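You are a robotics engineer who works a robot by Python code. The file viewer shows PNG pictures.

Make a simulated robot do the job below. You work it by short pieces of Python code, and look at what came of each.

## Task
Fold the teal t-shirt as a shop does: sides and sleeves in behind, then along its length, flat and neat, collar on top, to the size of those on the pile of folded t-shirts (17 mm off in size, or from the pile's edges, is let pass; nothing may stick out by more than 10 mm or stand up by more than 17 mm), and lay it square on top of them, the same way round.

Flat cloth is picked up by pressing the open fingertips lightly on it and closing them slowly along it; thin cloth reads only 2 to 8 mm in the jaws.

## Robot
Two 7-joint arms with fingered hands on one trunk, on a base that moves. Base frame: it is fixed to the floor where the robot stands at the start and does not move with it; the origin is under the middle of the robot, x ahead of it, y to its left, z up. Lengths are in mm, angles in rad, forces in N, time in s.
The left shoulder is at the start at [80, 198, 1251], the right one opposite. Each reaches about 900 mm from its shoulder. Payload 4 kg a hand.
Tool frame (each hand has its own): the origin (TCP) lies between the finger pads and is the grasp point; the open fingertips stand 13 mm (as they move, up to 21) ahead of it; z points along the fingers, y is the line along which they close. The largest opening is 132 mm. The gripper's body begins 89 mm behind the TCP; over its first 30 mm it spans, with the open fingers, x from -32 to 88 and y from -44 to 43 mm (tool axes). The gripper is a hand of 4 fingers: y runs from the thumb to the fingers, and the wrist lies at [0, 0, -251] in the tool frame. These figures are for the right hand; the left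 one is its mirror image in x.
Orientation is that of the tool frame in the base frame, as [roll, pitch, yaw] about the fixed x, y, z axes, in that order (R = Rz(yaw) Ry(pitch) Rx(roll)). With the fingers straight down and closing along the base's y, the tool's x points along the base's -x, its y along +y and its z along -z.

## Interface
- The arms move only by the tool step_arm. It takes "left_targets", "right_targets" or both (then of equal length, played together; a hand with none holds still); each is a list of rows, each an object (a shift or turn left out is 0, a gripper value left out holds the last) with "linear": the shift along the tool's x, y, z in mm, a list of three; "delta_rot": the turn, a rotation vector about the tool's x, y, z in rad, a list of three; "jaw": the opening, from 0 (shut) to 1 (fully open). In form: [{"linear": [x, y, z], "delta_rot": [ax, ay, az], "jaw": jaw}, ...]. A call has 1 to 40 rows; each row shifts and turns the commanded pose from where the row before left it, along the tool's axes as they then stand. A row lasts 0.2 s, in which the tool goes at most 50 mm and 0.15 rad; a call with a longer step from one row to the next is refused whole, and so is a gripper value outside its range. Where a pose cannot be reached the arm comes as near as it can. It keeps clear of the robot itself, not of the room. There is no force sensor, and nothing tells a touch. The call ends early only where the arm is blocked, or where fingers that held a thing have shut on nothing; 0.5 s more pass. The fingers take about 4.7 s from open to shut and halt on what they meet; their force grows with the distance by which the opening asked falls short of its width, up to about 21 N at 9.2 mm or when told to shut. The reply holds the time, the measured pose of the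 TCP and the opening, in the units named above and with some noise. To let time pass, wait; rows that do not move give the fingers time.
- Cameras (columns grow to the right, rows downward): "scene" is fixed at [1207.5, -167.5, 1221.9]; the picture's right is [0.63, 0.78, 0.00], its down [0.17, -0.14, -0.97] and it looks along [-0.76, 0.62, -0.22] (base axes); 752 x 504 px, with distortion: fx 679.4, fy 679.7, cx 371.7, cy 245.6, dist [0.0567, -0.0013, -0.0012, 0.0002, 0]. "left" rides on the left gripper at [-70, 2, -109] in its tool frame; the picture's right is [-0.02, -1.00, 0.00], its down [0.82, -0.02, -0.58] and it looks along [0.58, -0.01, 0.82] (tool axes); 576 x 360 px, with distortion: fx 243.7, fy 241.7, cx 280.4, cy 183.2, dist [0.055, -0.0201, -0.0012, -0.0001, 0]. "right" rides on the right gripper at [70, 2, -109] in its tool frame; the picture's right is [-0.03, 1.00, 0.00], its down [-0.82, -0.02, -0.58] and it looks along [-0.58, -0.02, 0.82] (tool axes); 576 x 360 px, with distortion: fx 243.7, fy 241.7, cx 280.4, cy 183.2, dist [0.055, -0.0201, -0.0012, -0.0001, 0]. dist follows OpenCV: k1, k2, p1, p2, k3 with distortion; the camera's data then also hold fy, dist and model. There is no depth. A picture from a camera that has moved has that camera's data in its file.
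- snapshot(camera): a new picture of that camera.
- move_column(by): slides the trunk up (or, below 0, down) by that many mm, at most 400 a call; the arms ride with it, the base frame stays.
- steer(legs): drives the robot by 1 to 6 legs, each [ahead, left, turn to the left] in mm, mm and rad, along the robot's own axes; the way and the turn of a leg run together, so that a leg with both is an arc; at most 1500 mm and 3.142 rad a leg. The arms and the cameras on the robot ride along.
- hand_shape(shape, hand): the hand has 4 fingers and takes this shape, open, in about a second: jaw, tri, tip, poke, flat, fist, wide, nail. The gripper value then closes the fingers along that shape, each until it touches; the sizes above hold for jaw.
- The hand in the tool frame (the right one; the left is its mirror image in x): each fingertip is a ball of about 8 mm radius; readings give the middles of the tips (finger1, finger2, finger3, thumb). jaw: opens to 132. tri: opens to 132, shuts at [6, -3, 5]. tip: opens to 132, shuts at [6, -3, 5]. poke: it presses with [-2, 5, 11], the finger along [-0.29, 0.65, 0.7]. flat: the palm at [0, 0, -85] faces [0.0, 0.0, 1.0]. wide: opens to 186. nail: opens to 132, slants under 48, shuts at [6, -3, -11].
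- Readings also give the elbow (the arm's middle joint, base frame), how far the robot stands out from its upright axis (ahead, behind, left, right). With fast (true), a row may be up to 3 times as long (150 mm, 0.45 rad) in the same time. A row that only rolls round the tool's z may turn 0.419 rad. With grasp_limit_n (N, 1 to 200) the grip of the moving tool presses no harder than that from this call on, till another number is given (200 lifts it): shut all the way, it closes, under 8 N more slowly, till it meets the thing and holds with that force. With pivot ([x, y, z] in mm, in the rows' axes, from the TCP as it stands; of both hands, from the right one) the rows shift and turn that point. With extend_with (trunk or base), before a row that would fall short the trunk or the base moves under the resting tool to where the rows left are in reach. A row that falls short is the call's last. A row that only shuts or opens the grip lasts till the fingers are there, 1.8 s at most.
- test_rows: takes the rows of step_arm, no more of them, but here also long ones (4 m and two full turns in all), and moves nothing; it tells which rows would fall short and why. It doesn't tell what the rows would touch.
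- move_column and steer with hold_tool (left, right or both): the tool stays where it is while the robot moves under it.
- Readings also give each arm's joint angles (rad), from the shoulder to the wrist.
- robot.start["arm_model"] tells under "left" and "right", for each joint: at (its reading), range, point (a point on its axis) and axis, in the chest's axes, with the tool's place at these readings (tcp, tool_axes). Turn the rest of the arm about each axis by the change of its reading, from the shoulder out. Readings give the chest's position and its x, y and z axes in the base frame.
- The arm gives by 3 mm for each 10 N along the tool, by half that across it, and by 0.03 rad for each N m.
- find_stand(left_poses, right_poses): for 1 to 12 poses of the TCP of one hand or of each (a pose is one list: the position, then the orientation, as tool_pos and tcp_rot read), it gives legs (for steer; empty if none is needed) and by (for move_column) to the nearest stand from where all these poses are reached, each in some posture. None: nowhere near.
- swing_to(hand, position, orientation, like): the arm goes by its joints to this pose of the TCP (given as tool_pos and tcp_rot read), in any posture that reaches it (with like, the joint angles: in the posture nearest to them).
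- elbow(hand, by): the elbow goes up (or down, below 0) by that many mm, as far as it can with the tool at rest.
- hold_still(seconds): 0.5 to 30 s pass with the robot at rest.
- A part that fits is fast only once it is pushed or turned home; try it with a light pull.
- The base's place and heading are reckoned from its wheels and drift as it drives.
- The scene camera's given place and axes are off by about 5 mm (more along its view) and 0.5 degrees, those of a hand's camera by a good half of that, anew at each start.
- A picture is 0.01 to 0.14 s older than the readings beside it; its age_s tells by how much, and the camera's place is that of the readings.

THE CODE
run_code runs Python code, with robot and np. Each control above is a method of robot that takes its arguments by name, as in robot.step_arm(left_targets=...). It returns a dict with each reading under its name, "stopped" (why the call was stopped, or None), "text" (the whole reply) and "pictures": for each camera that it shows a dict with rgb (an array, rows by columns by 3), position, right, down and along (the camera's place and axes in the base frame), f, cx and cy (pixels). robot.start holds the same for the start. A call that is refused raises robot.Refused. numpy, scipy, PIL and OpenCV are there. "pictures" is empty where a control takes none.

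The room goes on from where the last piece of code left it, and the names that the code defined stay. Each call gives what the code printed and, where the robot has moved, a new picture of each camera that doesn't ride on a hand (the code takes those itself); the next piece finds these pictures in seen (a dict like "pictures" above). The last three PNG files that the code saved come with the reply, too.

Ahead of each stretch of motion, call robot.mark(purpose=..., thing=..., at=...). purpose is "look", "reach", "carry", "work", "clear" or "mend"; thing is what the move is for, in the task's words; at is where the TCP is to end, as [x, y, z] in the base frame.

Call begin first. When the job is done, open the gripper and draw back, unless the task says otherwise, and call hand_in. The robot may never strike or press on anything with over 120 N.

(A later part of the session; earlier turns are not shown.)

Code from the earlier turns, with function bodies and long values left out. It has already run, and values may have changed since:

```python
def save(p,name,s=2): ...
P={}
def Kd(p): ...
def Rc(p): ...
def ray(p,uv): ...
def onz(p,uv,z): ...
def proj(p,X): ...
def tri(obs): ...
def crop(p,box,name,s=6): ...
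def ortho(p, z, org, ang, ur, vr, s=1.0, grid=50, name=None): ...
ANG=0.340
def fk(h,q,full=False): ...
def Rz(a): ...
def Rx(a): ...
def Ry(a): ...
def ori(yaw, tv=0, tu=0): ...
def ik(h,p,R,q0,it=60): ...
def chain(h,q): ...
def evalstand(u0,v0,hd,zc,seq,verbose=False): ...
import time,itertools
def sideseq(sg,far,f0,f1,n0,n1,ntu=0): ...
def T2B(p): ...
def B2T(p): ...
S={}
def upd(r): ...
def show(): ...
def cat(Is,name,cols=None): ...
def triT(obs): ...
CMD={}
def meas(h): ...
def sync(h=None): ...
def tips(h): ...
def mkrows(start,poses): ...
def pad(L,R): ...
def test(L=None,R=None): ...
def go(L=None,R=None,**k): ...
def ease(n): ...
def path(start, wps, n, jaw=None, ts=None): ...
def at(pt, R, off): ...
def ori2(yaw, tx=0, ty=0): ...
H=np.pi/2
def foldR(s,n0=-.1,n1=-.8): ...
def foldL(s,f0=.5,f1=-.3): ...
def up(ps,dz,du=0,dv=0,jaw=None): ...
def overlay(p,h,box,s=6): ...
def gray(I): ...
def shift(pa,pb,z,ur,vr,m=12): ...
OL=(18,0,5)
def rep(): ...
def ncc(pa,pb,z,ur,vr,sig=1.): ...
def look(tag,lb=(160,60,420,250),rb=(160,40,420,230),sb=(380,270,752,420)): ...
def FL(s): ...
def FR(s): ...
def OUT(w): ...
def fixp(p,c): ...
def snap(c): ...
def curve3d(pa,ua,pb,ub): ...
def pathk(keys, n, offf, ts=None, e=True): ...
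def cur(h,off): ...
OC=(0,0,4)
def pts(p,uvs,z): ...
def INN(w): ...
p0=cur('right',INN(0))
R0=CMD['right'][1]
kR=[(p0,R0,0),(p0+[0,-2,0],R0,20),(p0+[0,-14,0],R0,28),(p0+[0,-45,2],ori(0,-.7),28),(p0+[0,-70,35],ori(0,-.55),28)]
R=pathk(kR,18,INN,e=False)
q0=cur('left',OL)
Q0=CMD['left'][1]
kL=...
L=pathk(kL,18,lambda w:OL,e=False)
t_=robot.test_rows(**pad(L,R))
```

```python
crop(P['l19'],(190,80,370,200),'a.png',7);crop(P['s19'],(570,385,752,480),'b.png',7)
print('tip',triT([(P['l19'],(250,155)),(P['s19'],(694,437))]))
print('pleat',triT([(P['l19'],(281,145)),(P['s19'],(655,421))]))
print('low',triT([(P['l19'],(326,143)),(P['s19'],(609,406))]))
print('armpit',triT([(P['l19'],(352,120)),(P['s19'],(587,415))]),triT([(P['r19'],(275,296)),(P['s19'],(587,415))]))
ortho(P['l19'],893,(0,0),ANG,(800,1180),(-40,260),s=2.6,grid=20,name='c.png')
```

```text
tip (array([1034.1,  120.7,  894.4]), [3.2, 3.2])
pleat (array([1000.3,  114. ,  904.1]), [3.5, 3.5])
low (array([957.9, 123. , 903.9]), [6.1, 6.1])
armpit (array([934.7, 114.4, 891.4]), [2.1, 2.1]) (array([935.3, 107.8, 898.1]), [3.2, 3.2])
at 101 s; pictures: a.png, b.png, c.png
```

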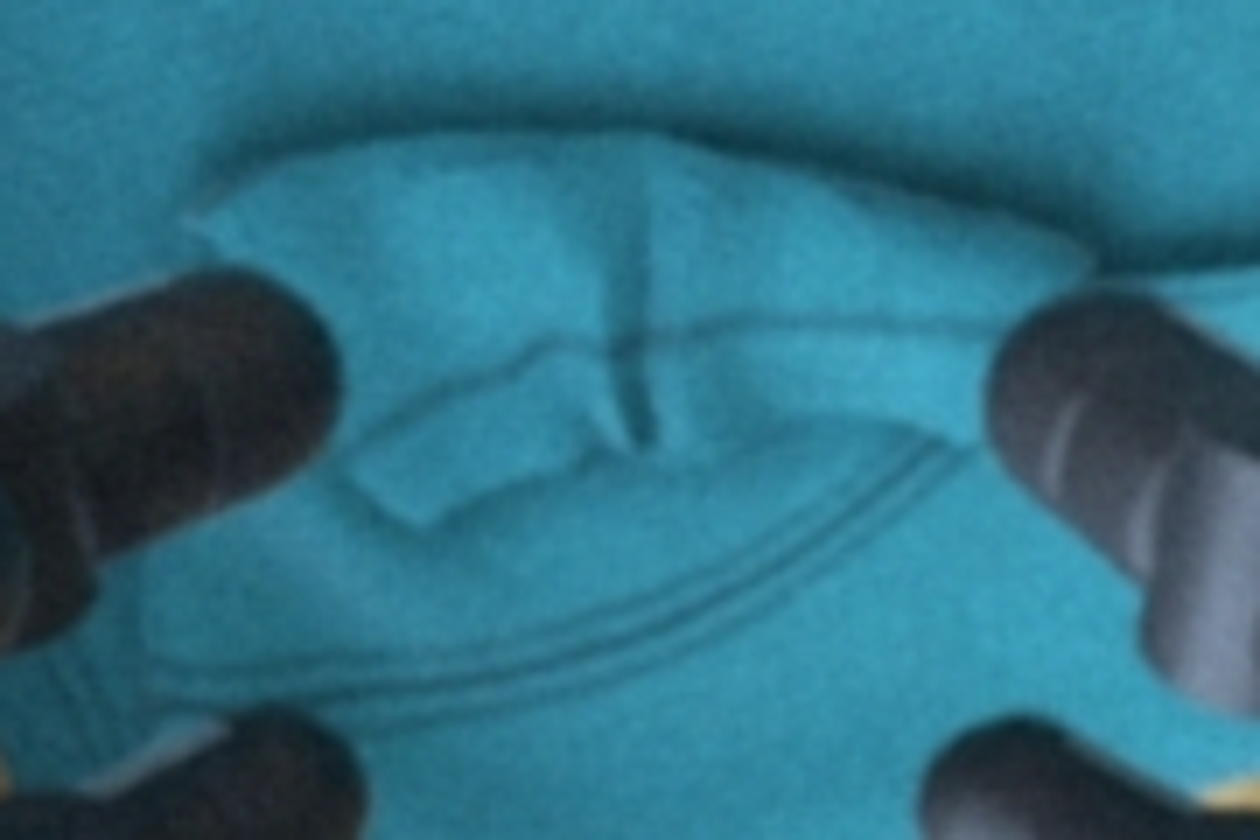

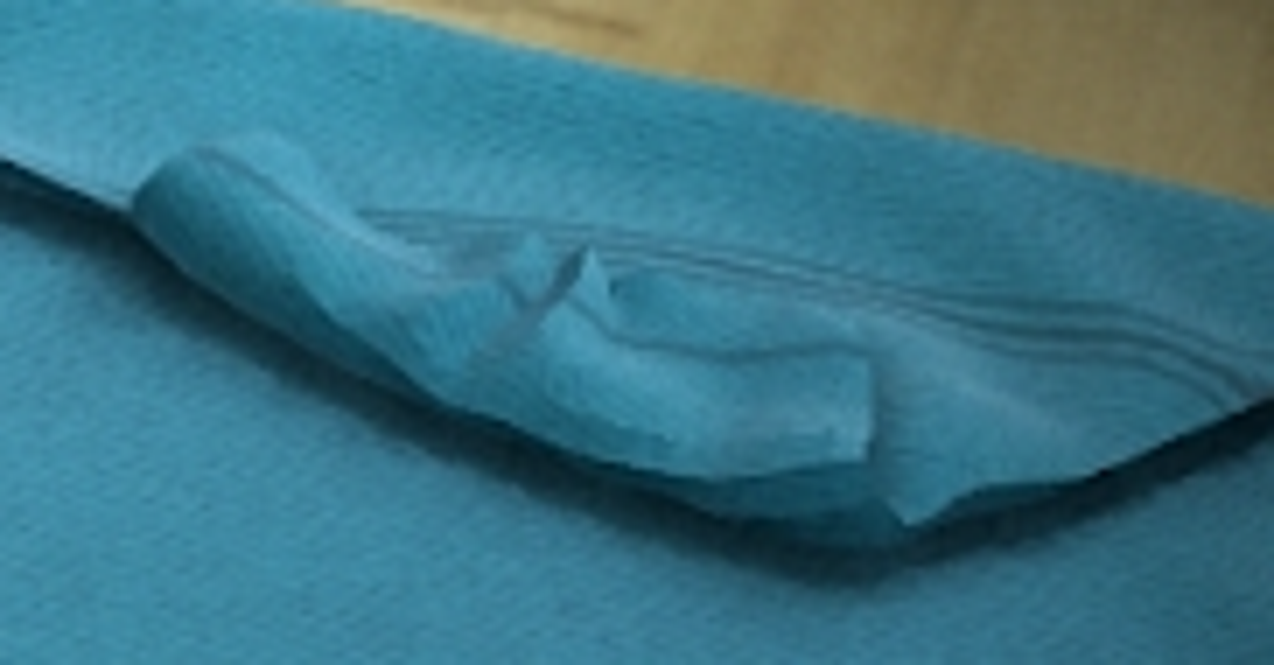

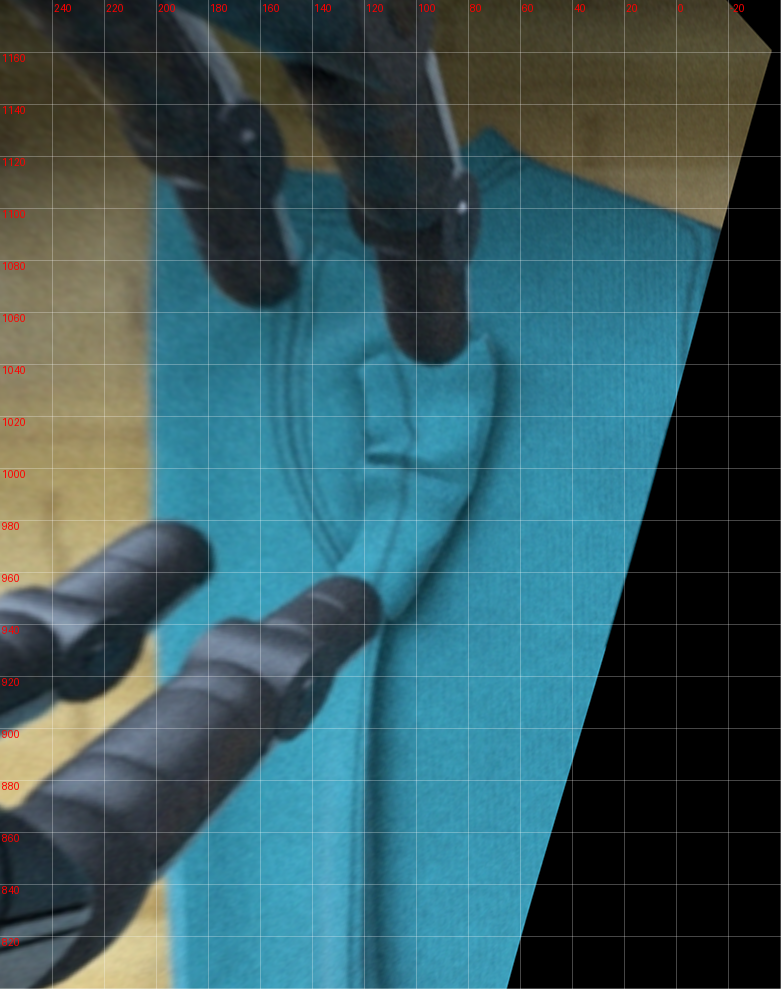

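```python
sync('left')
robot.mark(purpose='work',thing='teal t-shirt, smooth the left sleeve flat',at=list(T2B([990,55,912])))
IL=(-18,0,5);RB=ori2(-H-.15,ty=.15)
kL=[(cur('left',IL),CMD['left'][1],44),((998,128,945),ori2(-H-.18,ty=.1),42),((999,138,912),RB,40),((998,130,903.5),RB,40),((994,85,903.5),RB,40),((989,38,903.5),RB,40),((987,25,925),RB,40)]
L=pathk(kL,26,lambda w:IL,ts=[0,.18,.32,.42,.65,.88,1])
R=path(CMD['right'],[up(CMD['right'],15,0,-45)[:2]],12)
t_=robot.test_rows(**pad(L,R));print(t_['text'].split('\n')[0])
if 'every row' in t_['text']:
    r=go(L,R);rep()
    look('20',lb=(0,0,576,360),rb=(0,0,576,360),sb=(280,240,752,504))
```

```text
every row is in reach
left [989.6  40.3 932.8] err [ 0.  -1.6  0.2] rot err [-3.  0.  2.] w 39.2
right [725.1  54.2 967.3] err [-0.9  3.4 -1.2] rot err [-0.  2. -5.] w 25.9
left [[-18.5, 27.6, 5.5], [18.3, 27.9, 5.3], [18.5, -29.2, 5.9], [-17.8, -28.8, 5.8]] 
 [[1014.3   18.9  924.7]
 [1020.    54.9  930.2]
 [ 963.5   63.5  929.7]
 [ 958.6   28.   924.4]]
right [[17.9, 21.4, 4.8], [-18.5, 20.5, 6.4], [-17.9, -22.0, 5.6], [17.7, -22.2, 6.0]] 
 [[707.3  75.  974.4]
 [743.7  74.9 972.5]
 [742.9  38.3 951. ]
 [707.3  38.5 950.6]]
at 106 s; pictures: scene, a.png, b.png, c.png
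```

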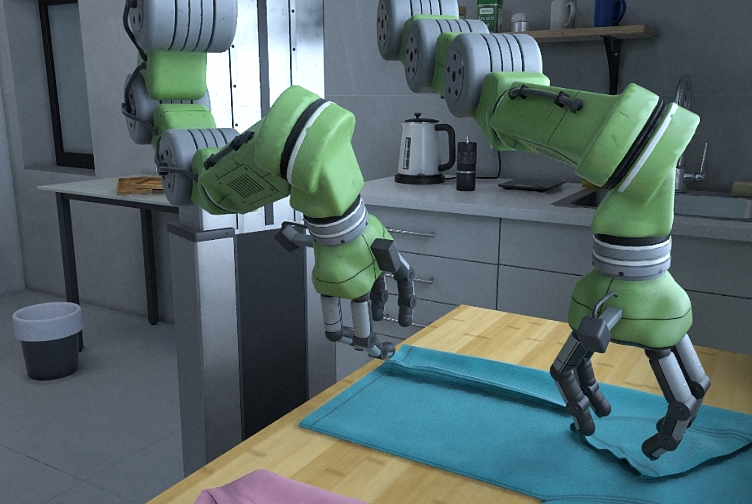

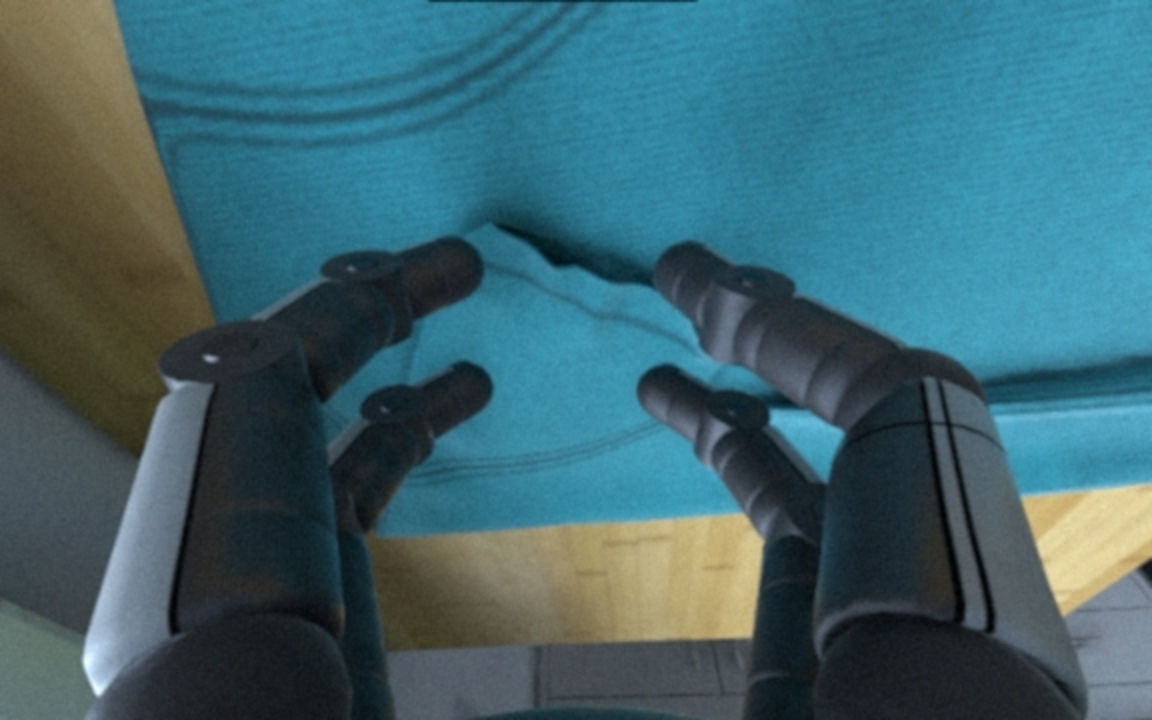

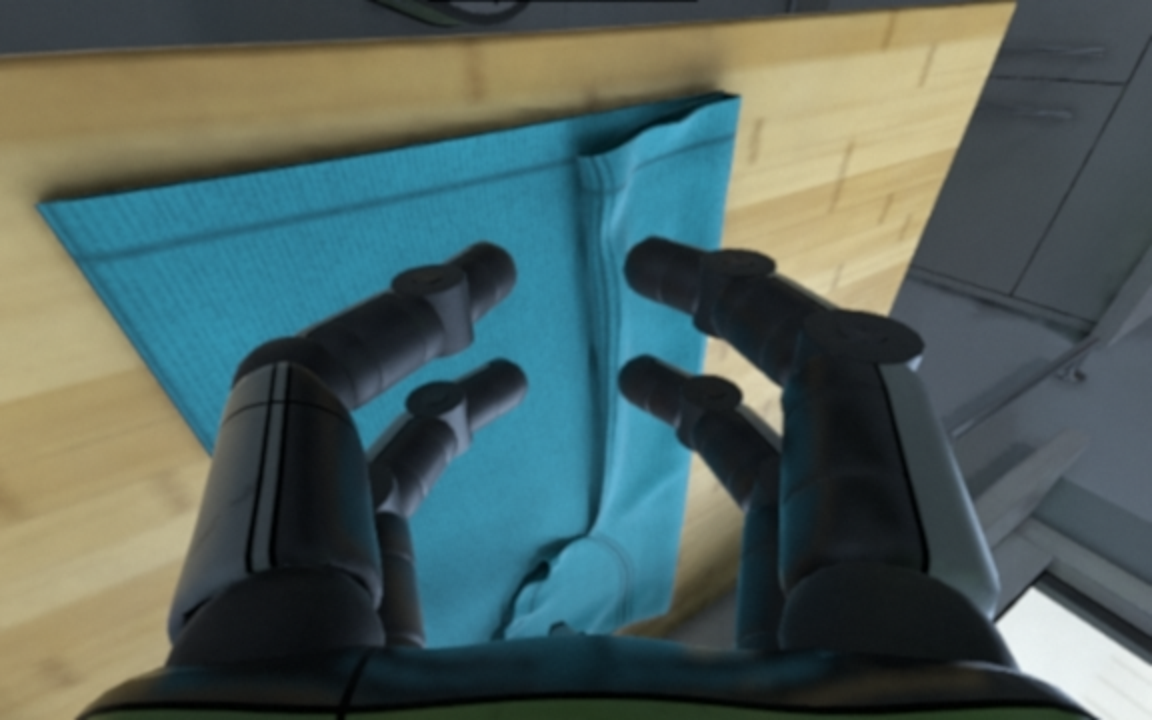

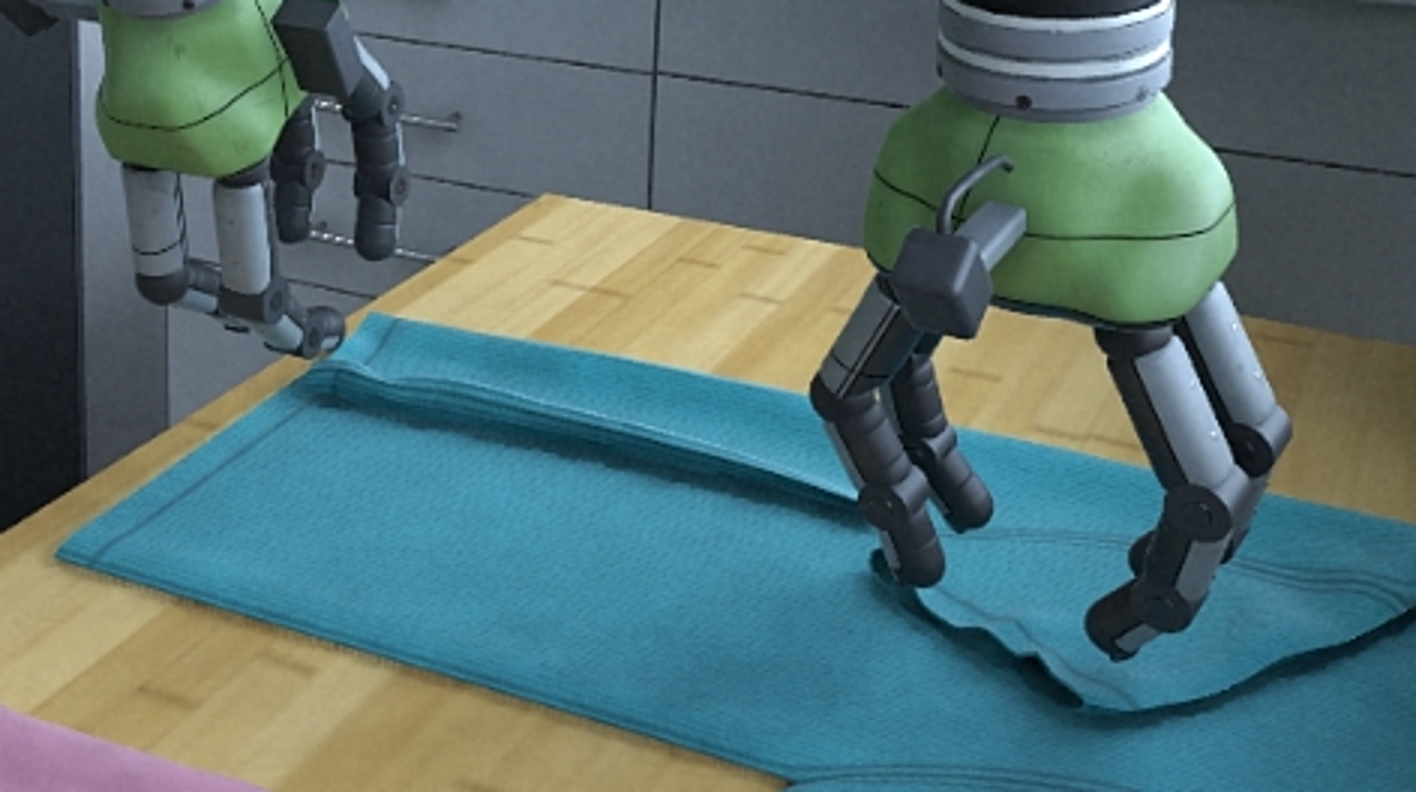

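```python
cat([ortho(P['r20'],890,(0,0),ANG,(640,1160),(-120,260),s=1.8,grid=20),ortho(P['l20'],890,(0,0),ANG,(640,1160),(-120,260),s=1.8,grid=20)],'a.png')
print('fold hem',triT([(P['r20'],(369,48.5)),(P['s20'],(403,344.5))]),triT([(P['r20'],(369,48.5)),(P['r19'],(344,56.5))]))
print('right hem',triT([(P['r20'],(19.5,103.5)),(P['s20'],(299,425))]))
print('fold top',triT([(P['r20'],(334.5,305)),(P['l20'],(189,268))]))
print('sleeve tip',triT([(P['s20'],(640,475)),(P['l20'],(245,112))]))
show()
```

```text
fold hem (array([683.8, 174.6, 900.6]), [2.7, 2.7]) (array([687.1, 188.6, 891.6]), [0.1, 0.1])
right hem (array([688.8, -51.1, 887. ]), [3.8, 3.8])
fold top (array([1112.3,  198.3,  898.7]), [0.7, 0.7])
sleeve tip (array([1005.4,   20.3,  896.9]), [5.0, 5.0])
left [989.6  40.3 932.8] w 39.2 q [-0.452, 1.227, -0.044, 0.312, 0.51, -1.93, 1.288] elb [ 773.   224.1 1242. ]
right [725.1  54.2 967.3] w 25.9 q [0.131, -0.691, 1.641, 0.909, 2.384, 2.876, -0.003] elb [ 454.1   66.4 1131. ]
stopped None t 106.3 base [279.8, 418.7, -0.015] chest [282.8, 418.7, 1328.5]
at 106 s; pictures: a.png
```

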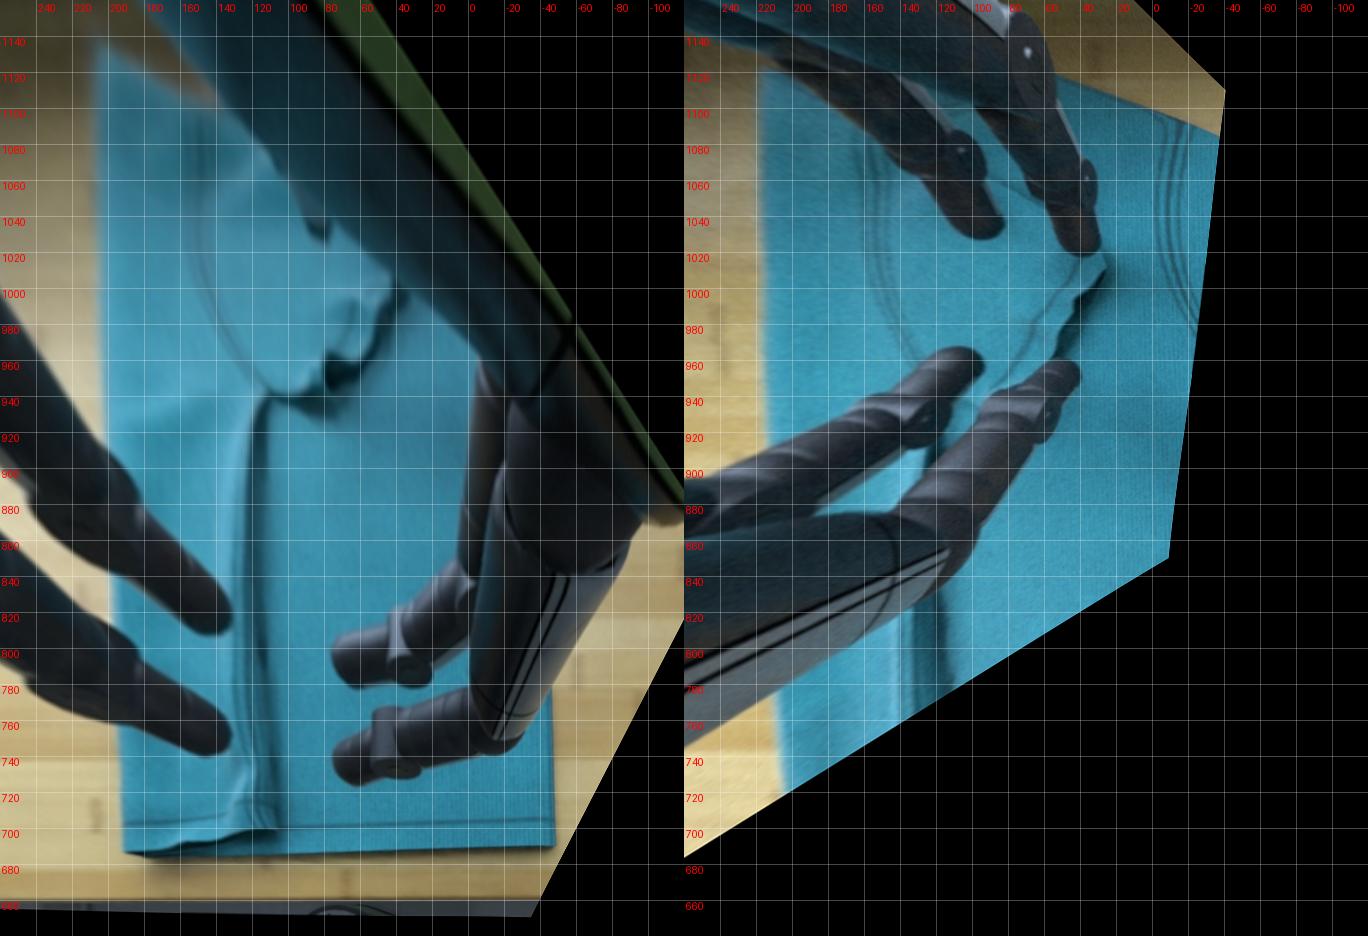

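```python
print('collar',pts(P['l13'],[(180,28),(167,119)],887), pts(P['l19'],[(136,132)],887))
print('right edge r20',pts(P['r20'],[(19.5,103.5),(104,225)],886),'r17',pts(P['r17'],[(24,58),(118,222)],886),'r15',pts(P['r15'],[(3,60),(80,180),(48,171)],886))
PI=np.pi
def seq2():
    s=[]
    FRr=(-18,0,5)
    def Rr(p,yaw,t):return at(p,ori2(yaw,ty=t),FRr)[:2]
    s.append({'right':Rr((1000,-100,893),-H-.56,.5),'left':at((780,40,1000),ori(-PI,0),OC)})
    hold=Rr((1000,-35,1000),-H-.1,.75)
    for p,t,w in[((868,-80,898),.2,92),((868,-18,897),.33,72),((745,-12,901),.48,48),((730,-8,922),.38,0)]:
        s.append({'right':hold,'left':at(p,ori(-PI,-t),(0,w/2+8,5))})
    for(pr,y,t),(pl,tl) in zip([((1000,15,1005),-H,.45),((1000,60,992),-H+.2,.15),((1000,105,962),-H+.4,-.1),((1000,140,922),-H+.56,-.28)],[((728,10,933),-.05),((728,30,932),.25),((728,45,922),.55),((728,55,909),.75)]):
        s.append({'right':Rr(pr,y,t),'left':at(pl,ori(-PI,tl),OC)})
    s.append({'right':at((990,185,904),ori2(-H+.15,ty=-.15),(18,0,5)),'left':at((726,170,965),ori(-PI,.55),OC)})
    return s
def evalstand(u0,v0,hd,zc,seq,verbose=False,q0=None):
    Rb=Rz(hd);o=np.array([u0,v0,zc])
    q=dict(q0) if q0 else{'left':[0,0,1.1,.9,1.2,-2.4,0.3],'right':[0,0,1.1,.9,2.0,2.4,1.8]}
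    worst=0;cl=1e9
    for st in seq:
        C={}
        for h in st:
            p,R=st[h][:2];q[h],e=ik(h,Rb.T@(np.array(p)-o),Rb.T@R,q[h]);worst=max(worst,e);C[h]=chain(h,q[h])
            if verbose:print(h,np.array2string(q[h],precision=2),round(e,3))
        d=np.linalg.norm(C['left'][0][:,None]-C['right'][0][None],axis=2)-C['left'][1][:,None]-C['right'][1][None]
        cl=min(cl,d.min())
        if verbose:print('  clear',round(d.min()))
    return round(worst,3),round(cl)
for u0,v0,hd in itertools.product([400,425],[-80,-55],[.15,.25,.35]):print(u0,v0,hd,evalstand(u0,v0,hd,1326,seq2()))
evalstand(410,-65,.25,1326,seq2(),True)
```

```text
collar [[1133.4   72.3]
 [1130.   179.6]] [[1134.5   73.8]]
right edge r20 [[691.9 -49. ]
 [777.6 -46.6]] r17 [[692.5 -44.4]
 [896.8 -45.6]] r15 [[827.3 -41.3]
 [939.  -37.7]
 [935.8 -81.2]]
400 -80 0.15 (np.float64(0.201), 43)
400 -80 0.25 (np.float64(0.174), 41)
400 -80 0.35 (np.float64(0.143), 39)
400 -55 0.15 (np.float64(0.158), 38)
400 -55 0.25 (np.float64(0.13), 33)
400 -55 0.35 (np.float64(0.092), 27)
425 -80 0.15 (np.float64(0.19), 41)
425 -80 0.25 (np.float64(0.162), 45)
425 -80 0.35 (np.float64(0.137), 39)
425 -55 0.15 (np.float64(0.146), 39)
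425 -55 0.25 (np.float64(0.12), 33)
425 -55 0.35 (np.float64(0.082), 25)
right [0.17 0.27 0.1  1.72 2.74 2.27 2.98] 0.143
left [-0.54 -0.58  1.64  1.    1.29 -2.84  0.01] 0.029
  clear 175
right [ 0.14  0.6  -0.21  1.86  2.84  2.57  2.71] 0.06
left [-0.72  0.14  0.86  0.89  0.87 -2.59 -0.1 ] 0.0
  clear 42
right [ 0.14  0.6  -0.21  1.86  2.84  2.57  2.71] 0.06
left [-0.69  0.1   0.87  0.91  0.8  -2.68 -0.12] 0.0
  clear 53
right [ 0.14  0.6  -0.21  1.86  2.84  2.57  2.71] 0.06
left [-0.92 -0.45  1.45  0.77  0.85 -2.83  0.22] 0.0
  clear 38
right [ 0.14  0.6  -0.21  1.86  2.84  2.57  2.71] 0.06
left [-0.93 -0.54  1.54  0.82  0.91 -2.8   0.24] 0.0
  clear 44
right [-0.08  0.75 -0.21  1.71  2.37  2.81  2.49] 0.002
left [-0.71 -0.72  1.49  1.2   1.04 -2.63 -0.03] 0.0
  clear 66
right [-0.28  1.03 -0.43  1.52  2.02  2.84  2.28] 0.005
left [-0.42 -0.8   1.39  1.39  1.25 -2.5  -0.32] 0.0
  clear 77
right [-0.46  1.12 -0.39  1.16  2.07  2.48  2.44] 0.0
left [-0.13 -0.8   1.3   1.38  1.52 -2.44 -0.56] 0.0
  clear 102
right [-0.57  1.25 -0.36  0.7   2.19  2.04  2.71] 0.001
left [ 0.03 -0.75  1.25  1.26  1.71 -2.45 -0.7 ] 0.001
  clear 109
right [-0.52  1.1  -0.14  0.68  2.31  2.1   2.98] 0.076
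left [ 0.25 -0.82  1.64  1.03  1.84 -2.84 -0.56] 0.037
  clear 150
at 106 s; pictures: none, as the robot has not moved
```

```python
sync()
robot.mark(purpose='mend',thing='teal t-shirt, widen the left fold',at=list(T2B([1075,115,905])))
RLw=ori(-PI,-.025,-.3);RRw=ori(0,-.035)
def LI(w):return(-18,w/2+8,5)      # left: near, inner tip
def RI(w):return(0,-(w/2+8),5)     # right: middle of the inner tips
kL=[(cur('left',LI(40)),CMD['left'][1],40),((1030,50,945),ori(-PI+.6,0,-.15),65),((1062,66,925),RLw,86),((1062,66,906),RLw,86)]
kR=[(cur('right',RI(26)),CMD['right'][1],26),((760,75,945),ori(0,-.25),40),((790,98,925),RRw,50),((790,98,906),RRw,50)]
L=pathk(kL,18,LI,ts=[0,.45,.8,1]);R=pathk(kR,18,RI,ts=[0,.45,.8,1])
t_=robot.test_rows(**pad(L+[at((1062,66,893),RLw,LI(86)),at((1062,66,893),RLw,LI(116))],R));print(t_['text'].split('\n')[0])
if 'every row' in t_['text']:
    r=go(L,R);rep()
    look('21',lb=(0,0,576,360),rb=(0,0,576,360),sb=(280,240,752,504))
```

```text
every row is in reach
left [1077.4  117.1  917.2] err [-0.3  0.4 -0.2] rot err [ 1. -2.  3.] w 85.1
right [789.9 131.2 911.9] err [-0.1  0.4 -0.3] rot err [-3.  4.  1.] w 48.1
left [[-19.4, 51.6, 5.7], [18.9, 51.1, 6.5], [18.2, -51.5, 6.0], [-17.3, -50.2, 5.8]] 
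 [[1060.8   65.8  904.6]
 [1097.6   66.1  915.3]
 [1096.4  168.6  918.2]
 [1062.5  167.5  907.8]]
right [[17.5, 33.2, 5.9], [-17.3, 31.6, 5.5], [-18.3, -32.8, 6.1], [18.0, -33.0, 5.9]] 
 [[772.3 164.6 907.1]
 [807.1 163.  907.3]
 [808.2  98.6 904.7]
 [771.9  98.4 905. ]]
at 110 s; pictures: scene, a.png, b.png, c.png
```

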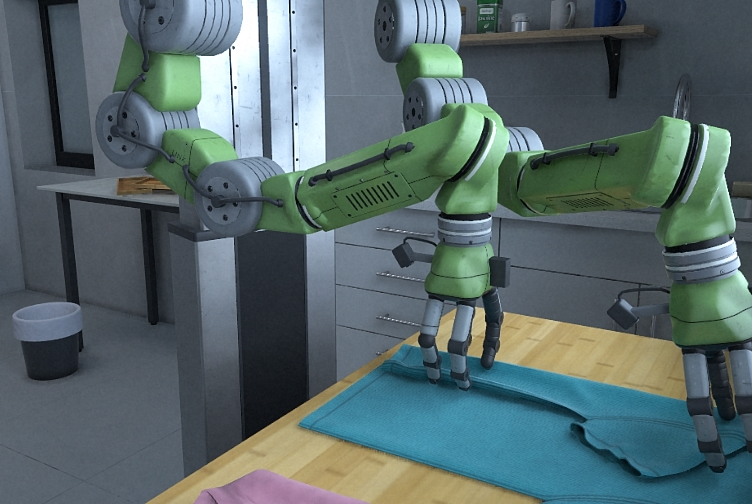

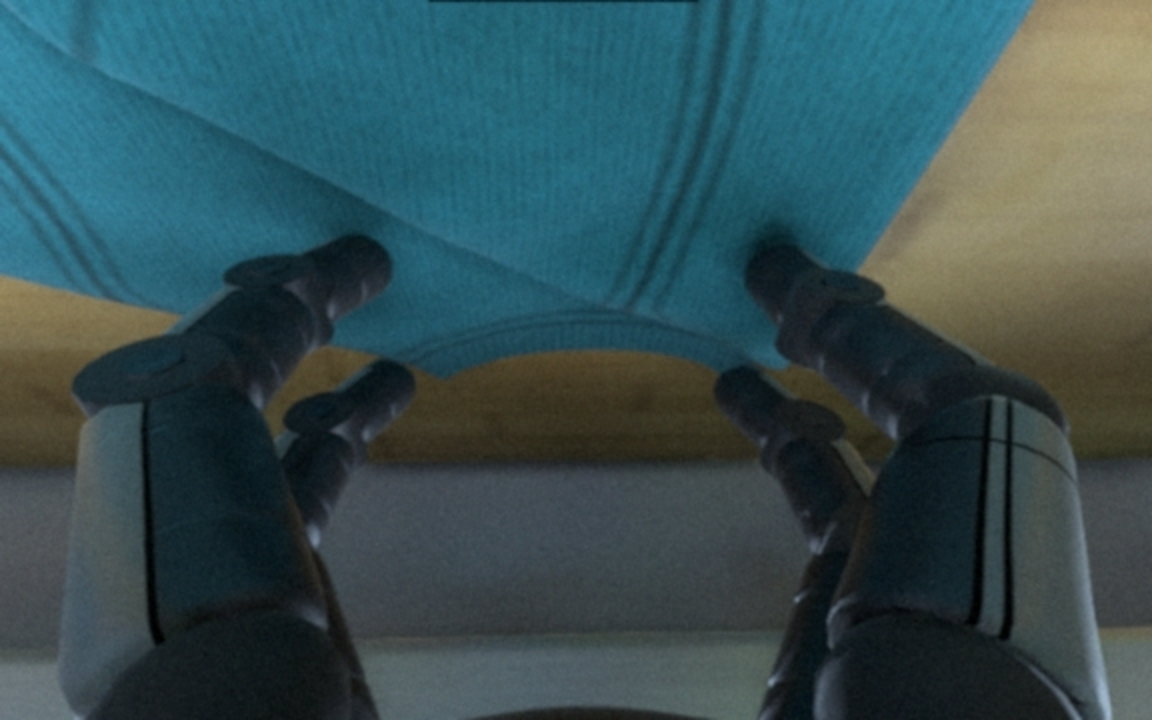

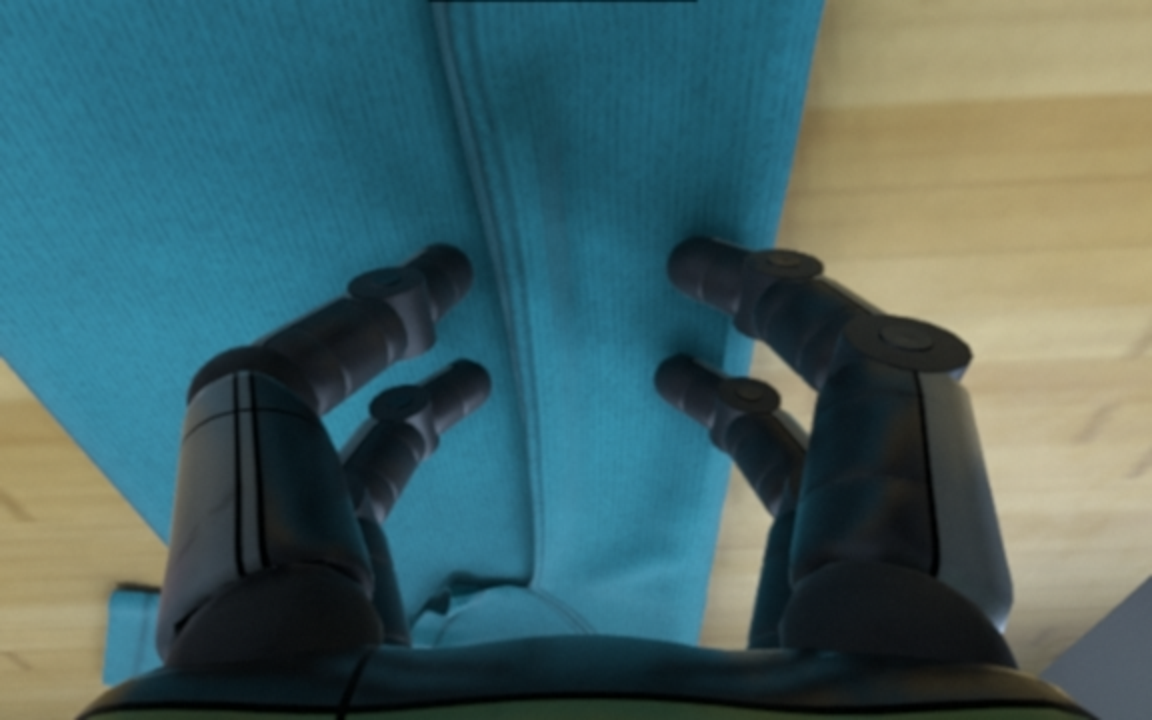

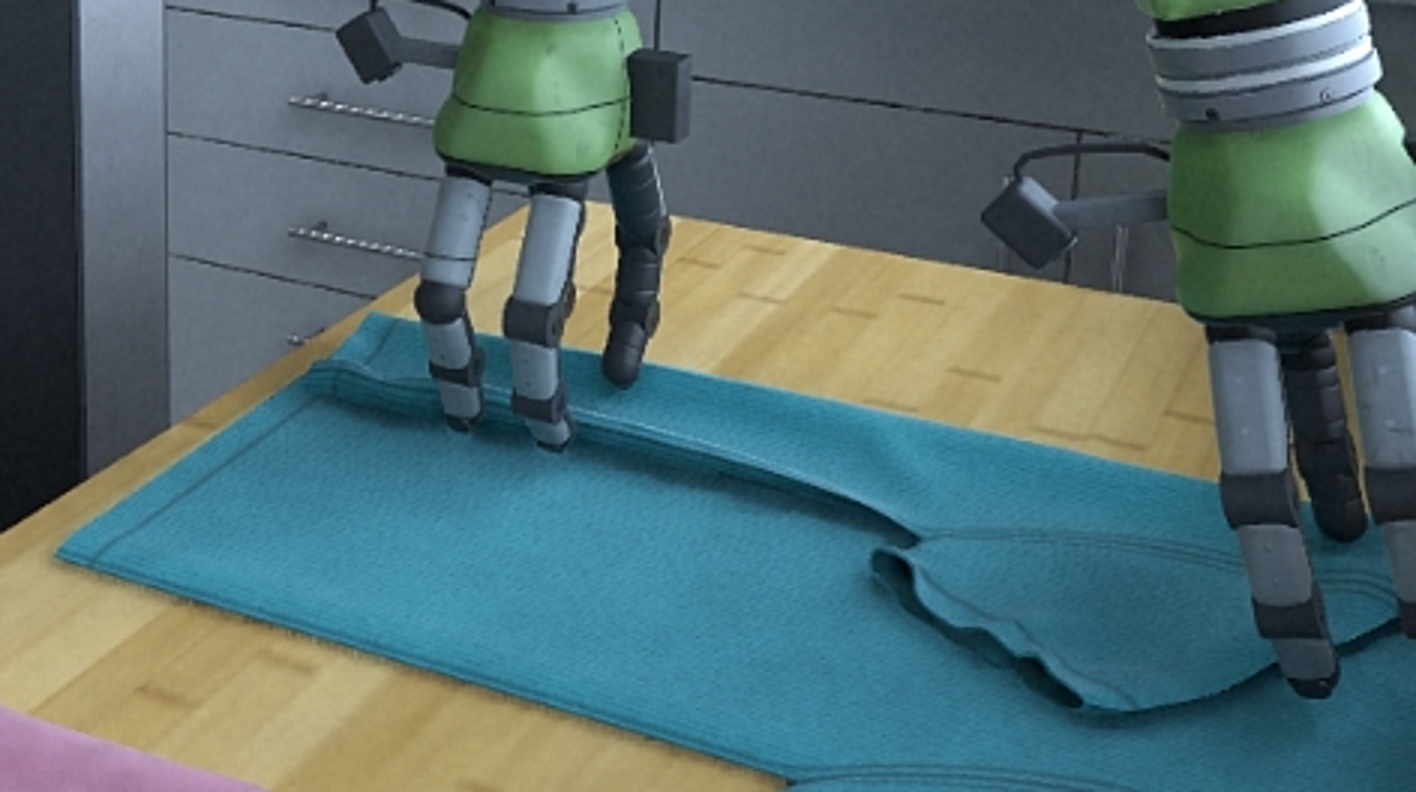

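```python
sync()
pl=np.array([1061,66,894.8]);pr=np.array([790,92,894.6])
r=go(path(CMD['left'],[at(pl,RLw,LI(86))],4),path(CMD['right'],[at(pr,RRw,RI(50))],4));rep()
dl=S['left_tool_pos'][2]-CMD['left'][0][2];dr=S['right_tool_pos'][2]-CMD['right'][0][2];print(dl,dr)
pl[2]+=dl-1.2 if dl>1.2 else -(1.2-dl);pr[2]+=dr-1.5 if dr>1.5 else -(1.5-dr)
n=8
L=[at(pl,RLw,LI(86+28*(i+1)/n))+(86+28*(i+1)/n,) for i in range(n)]
R=[at(pr,RRw,RI(50+28*(i+1)/n))+(50+28*(i+1)/n,) for i in range(n)]
r=go(L,R);rep()
look('22',lb=(0,0,576,360),rb=(0,0,576,360),sb=(280,240,752,504))
```

```text
left [1076.9  117.5  907.9] err [0.2 0.8 1.7] rot err [-2. -4.  4.] w 85.1
right [790.1 125.6 902.5] err [0.1 0.8 1.7] rot err [ 4. -5.  3.] w 48.5
left [[-19.4, 51.6, 5.7], [18.9, 51.1, 6.5], [18.2, -51.5, 6.0], [-17.3, -50.2, 5.8]] 
 [[1060.3   66.1  895.4]
 [1097.1   66.5  906.2]
 [1095.9  169.1  908.8]
 [1061.9  167.9  898.4]]
right [[17.5, 33.2, 5.9], [-18.3, 33.0, 5.4], [-18.3, -31.6, 5.0], [18.0, -33.0, 5.9]] 
 [[772.6 159.  897.8]
 [808.3 158.8 898.5]
 [808.5  94.3 896.4]
 [772.2  92.8 895.2]]
1.732241492924004 1.7482979854394216
left [1077.2  131.2  907.7] err [0.5 0.4 0.7] rot err [ 0. -2.  3.] w 114.0
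right [790.3 138.5 902.2] err [ 0.3 -0.3  0.7] rot err [-0. -3.  1.] w 66.6
left [[-17.7, 65.2, 4.9], [18.1, 64.9, 4.8], [18.2, -64.6, 5.0], [-18.0, -64.8, 5.4]] 
 [[1062.    66.2  896.1]
 [1096.1   66.3  906.9]
 [1095.9  195.8  910. ]
 [1061.4  196.2  898.8]]
right [[17.9, 39.6, 5.3], [-17.6, 37.3, 4.8], [-18.2, -41.9, 4.9], [18.1, -41.6, 4.7]] 
 [[772.4 178.2 898.2]
 [807.9 175.9 898.7]
 [808.6  96.8 895.9]
 [772.3  97.  896. ]]
at 114 s; pictures: scene, a.png, b.png, c.png
```

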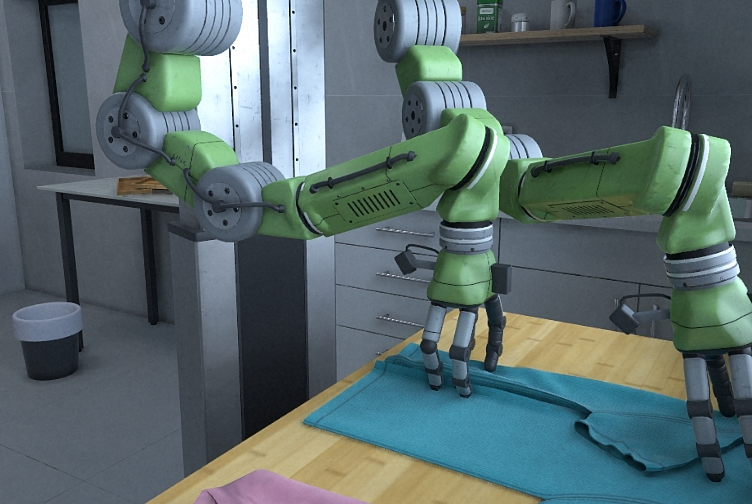

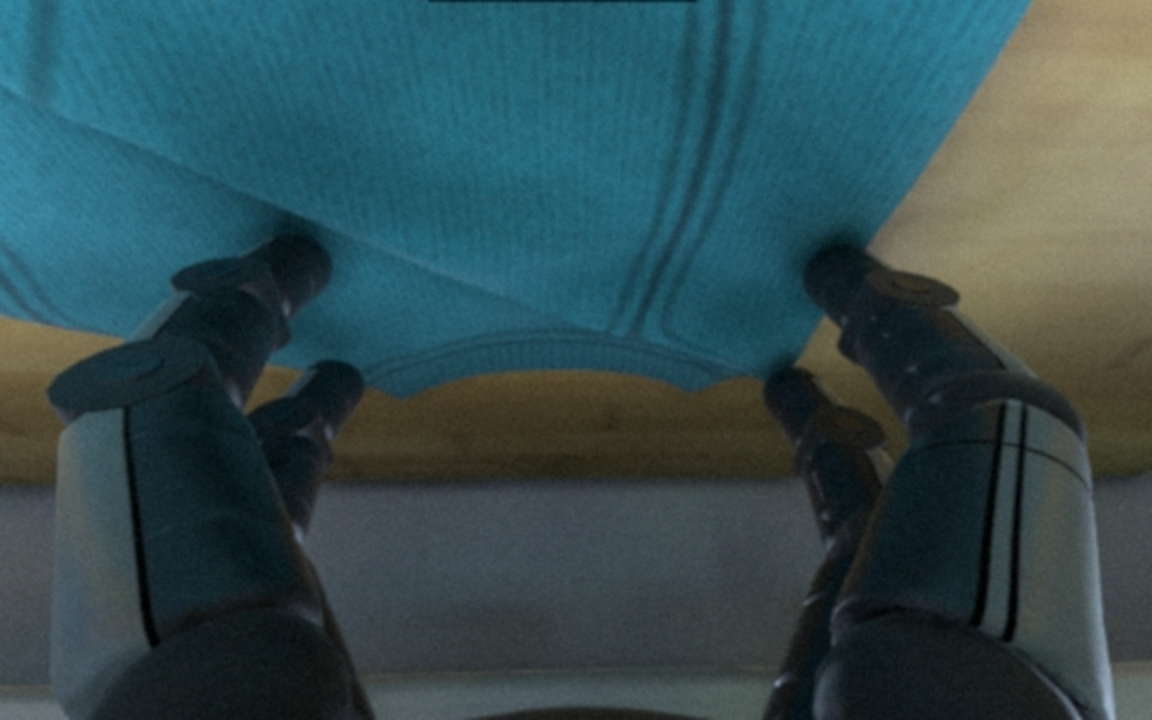

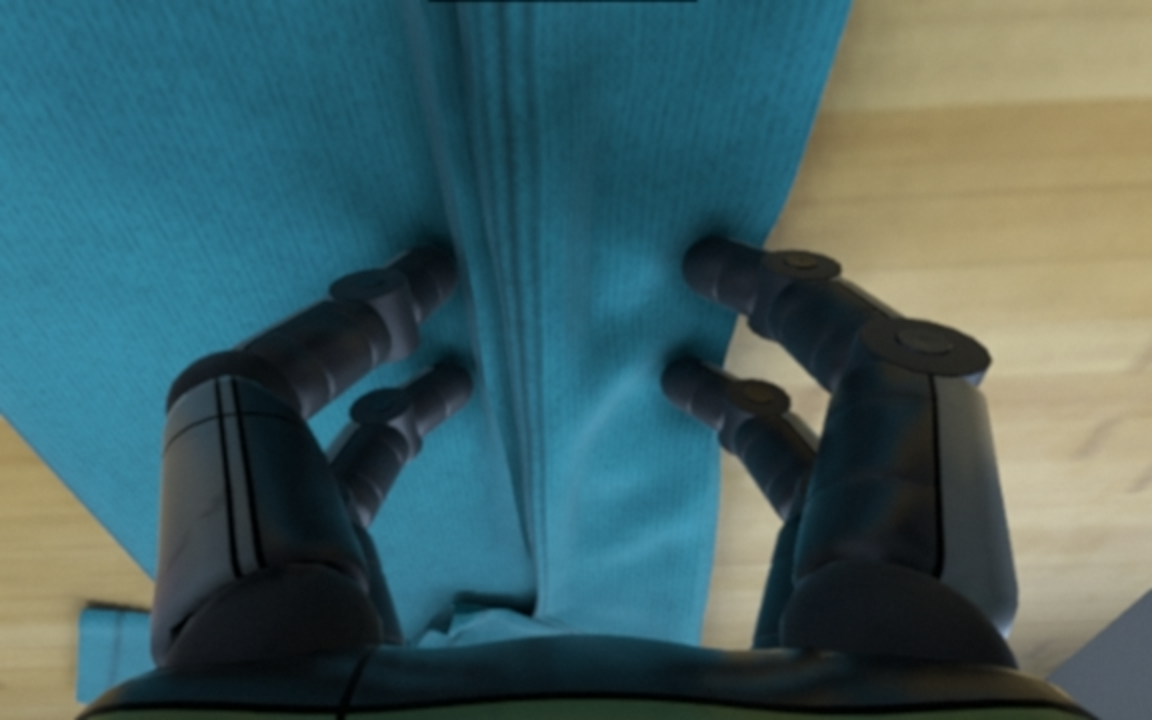

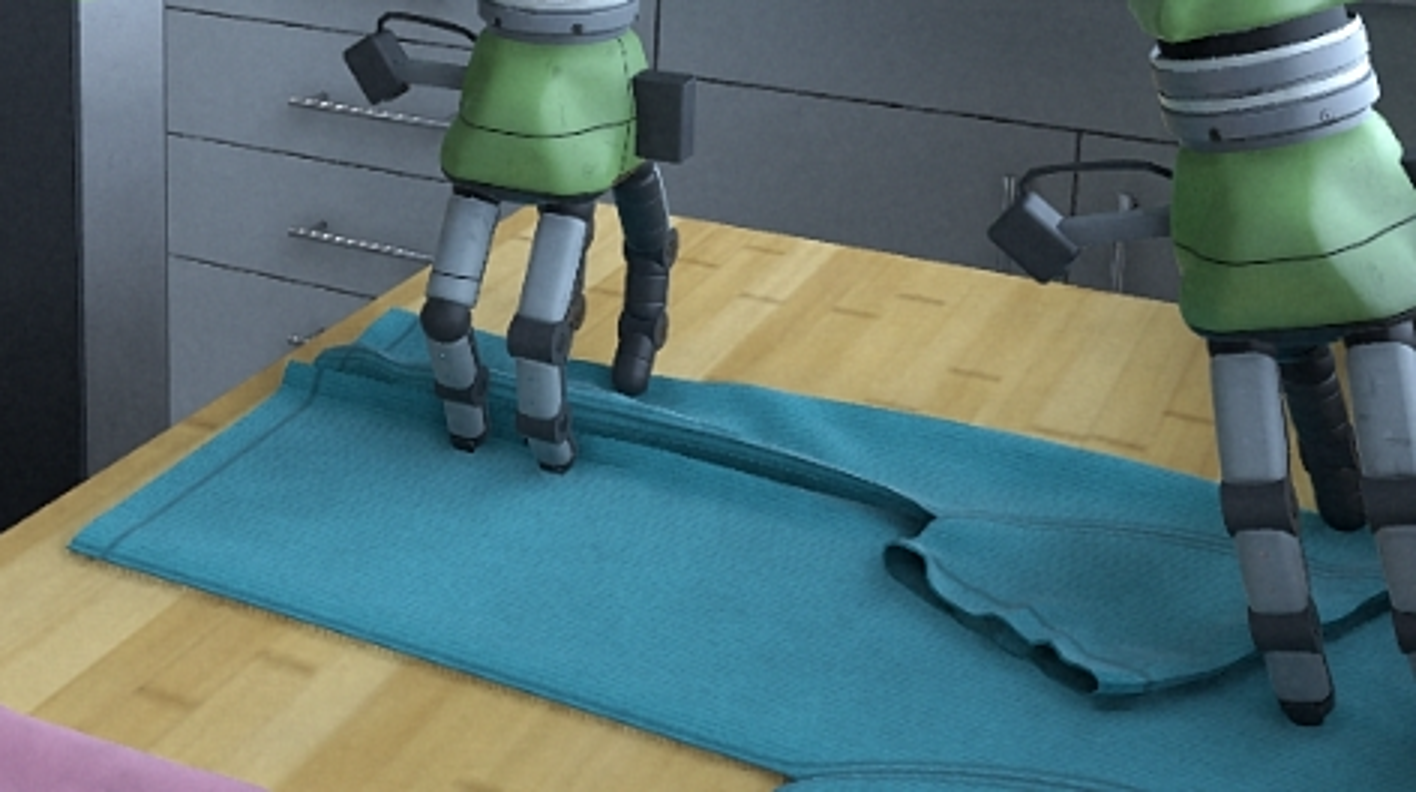

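```python
snap('right');rep();print(S['right_width'])
cat([ortho(P[k],893,(0,0),ANG,(720,980),(40,240),s=2.4,grid=20) for k in('r21','r22')]+[ortho(P['s22'],890,(0,0),ANG,(660,920),(40,240),s=2.4,grid=20)],'a.png')
cat([ortho(P[k],893,(0,0),ANG,(960,1160),(0,240),s=2.8,grid=20) for k in('l21','l22')],'b.png')
crop(P['s22'],(350,330,620,440),'c.png',5)
```

```text
left [[-17.7, 65.2, 4.9], [18.1, 64.9, 4.8], [18.2, -64.6, 5.0], [-18.0, -64.8, 5.4]] 
 [[1062.    66.2  896.1]
 [1096.1   66.3  906.9]
 [1095.9  195.8  910. ]
 [1061.4  196.2  898.8]]
right [[17.9, 39.6, 5.3], [-17.6, 37.3, 4.8], [-18.2, -41.9, 4.9], [18.1, -41.6, 4.7]] 
 [[772.4 178.2 898.2]
 [807.9 175.9 898.7]
 [808.6  96.8 895.9]
 [772.3  97.  896. ]]
66.6
at 114 s; pictures: a.png, b.png, c.png
```

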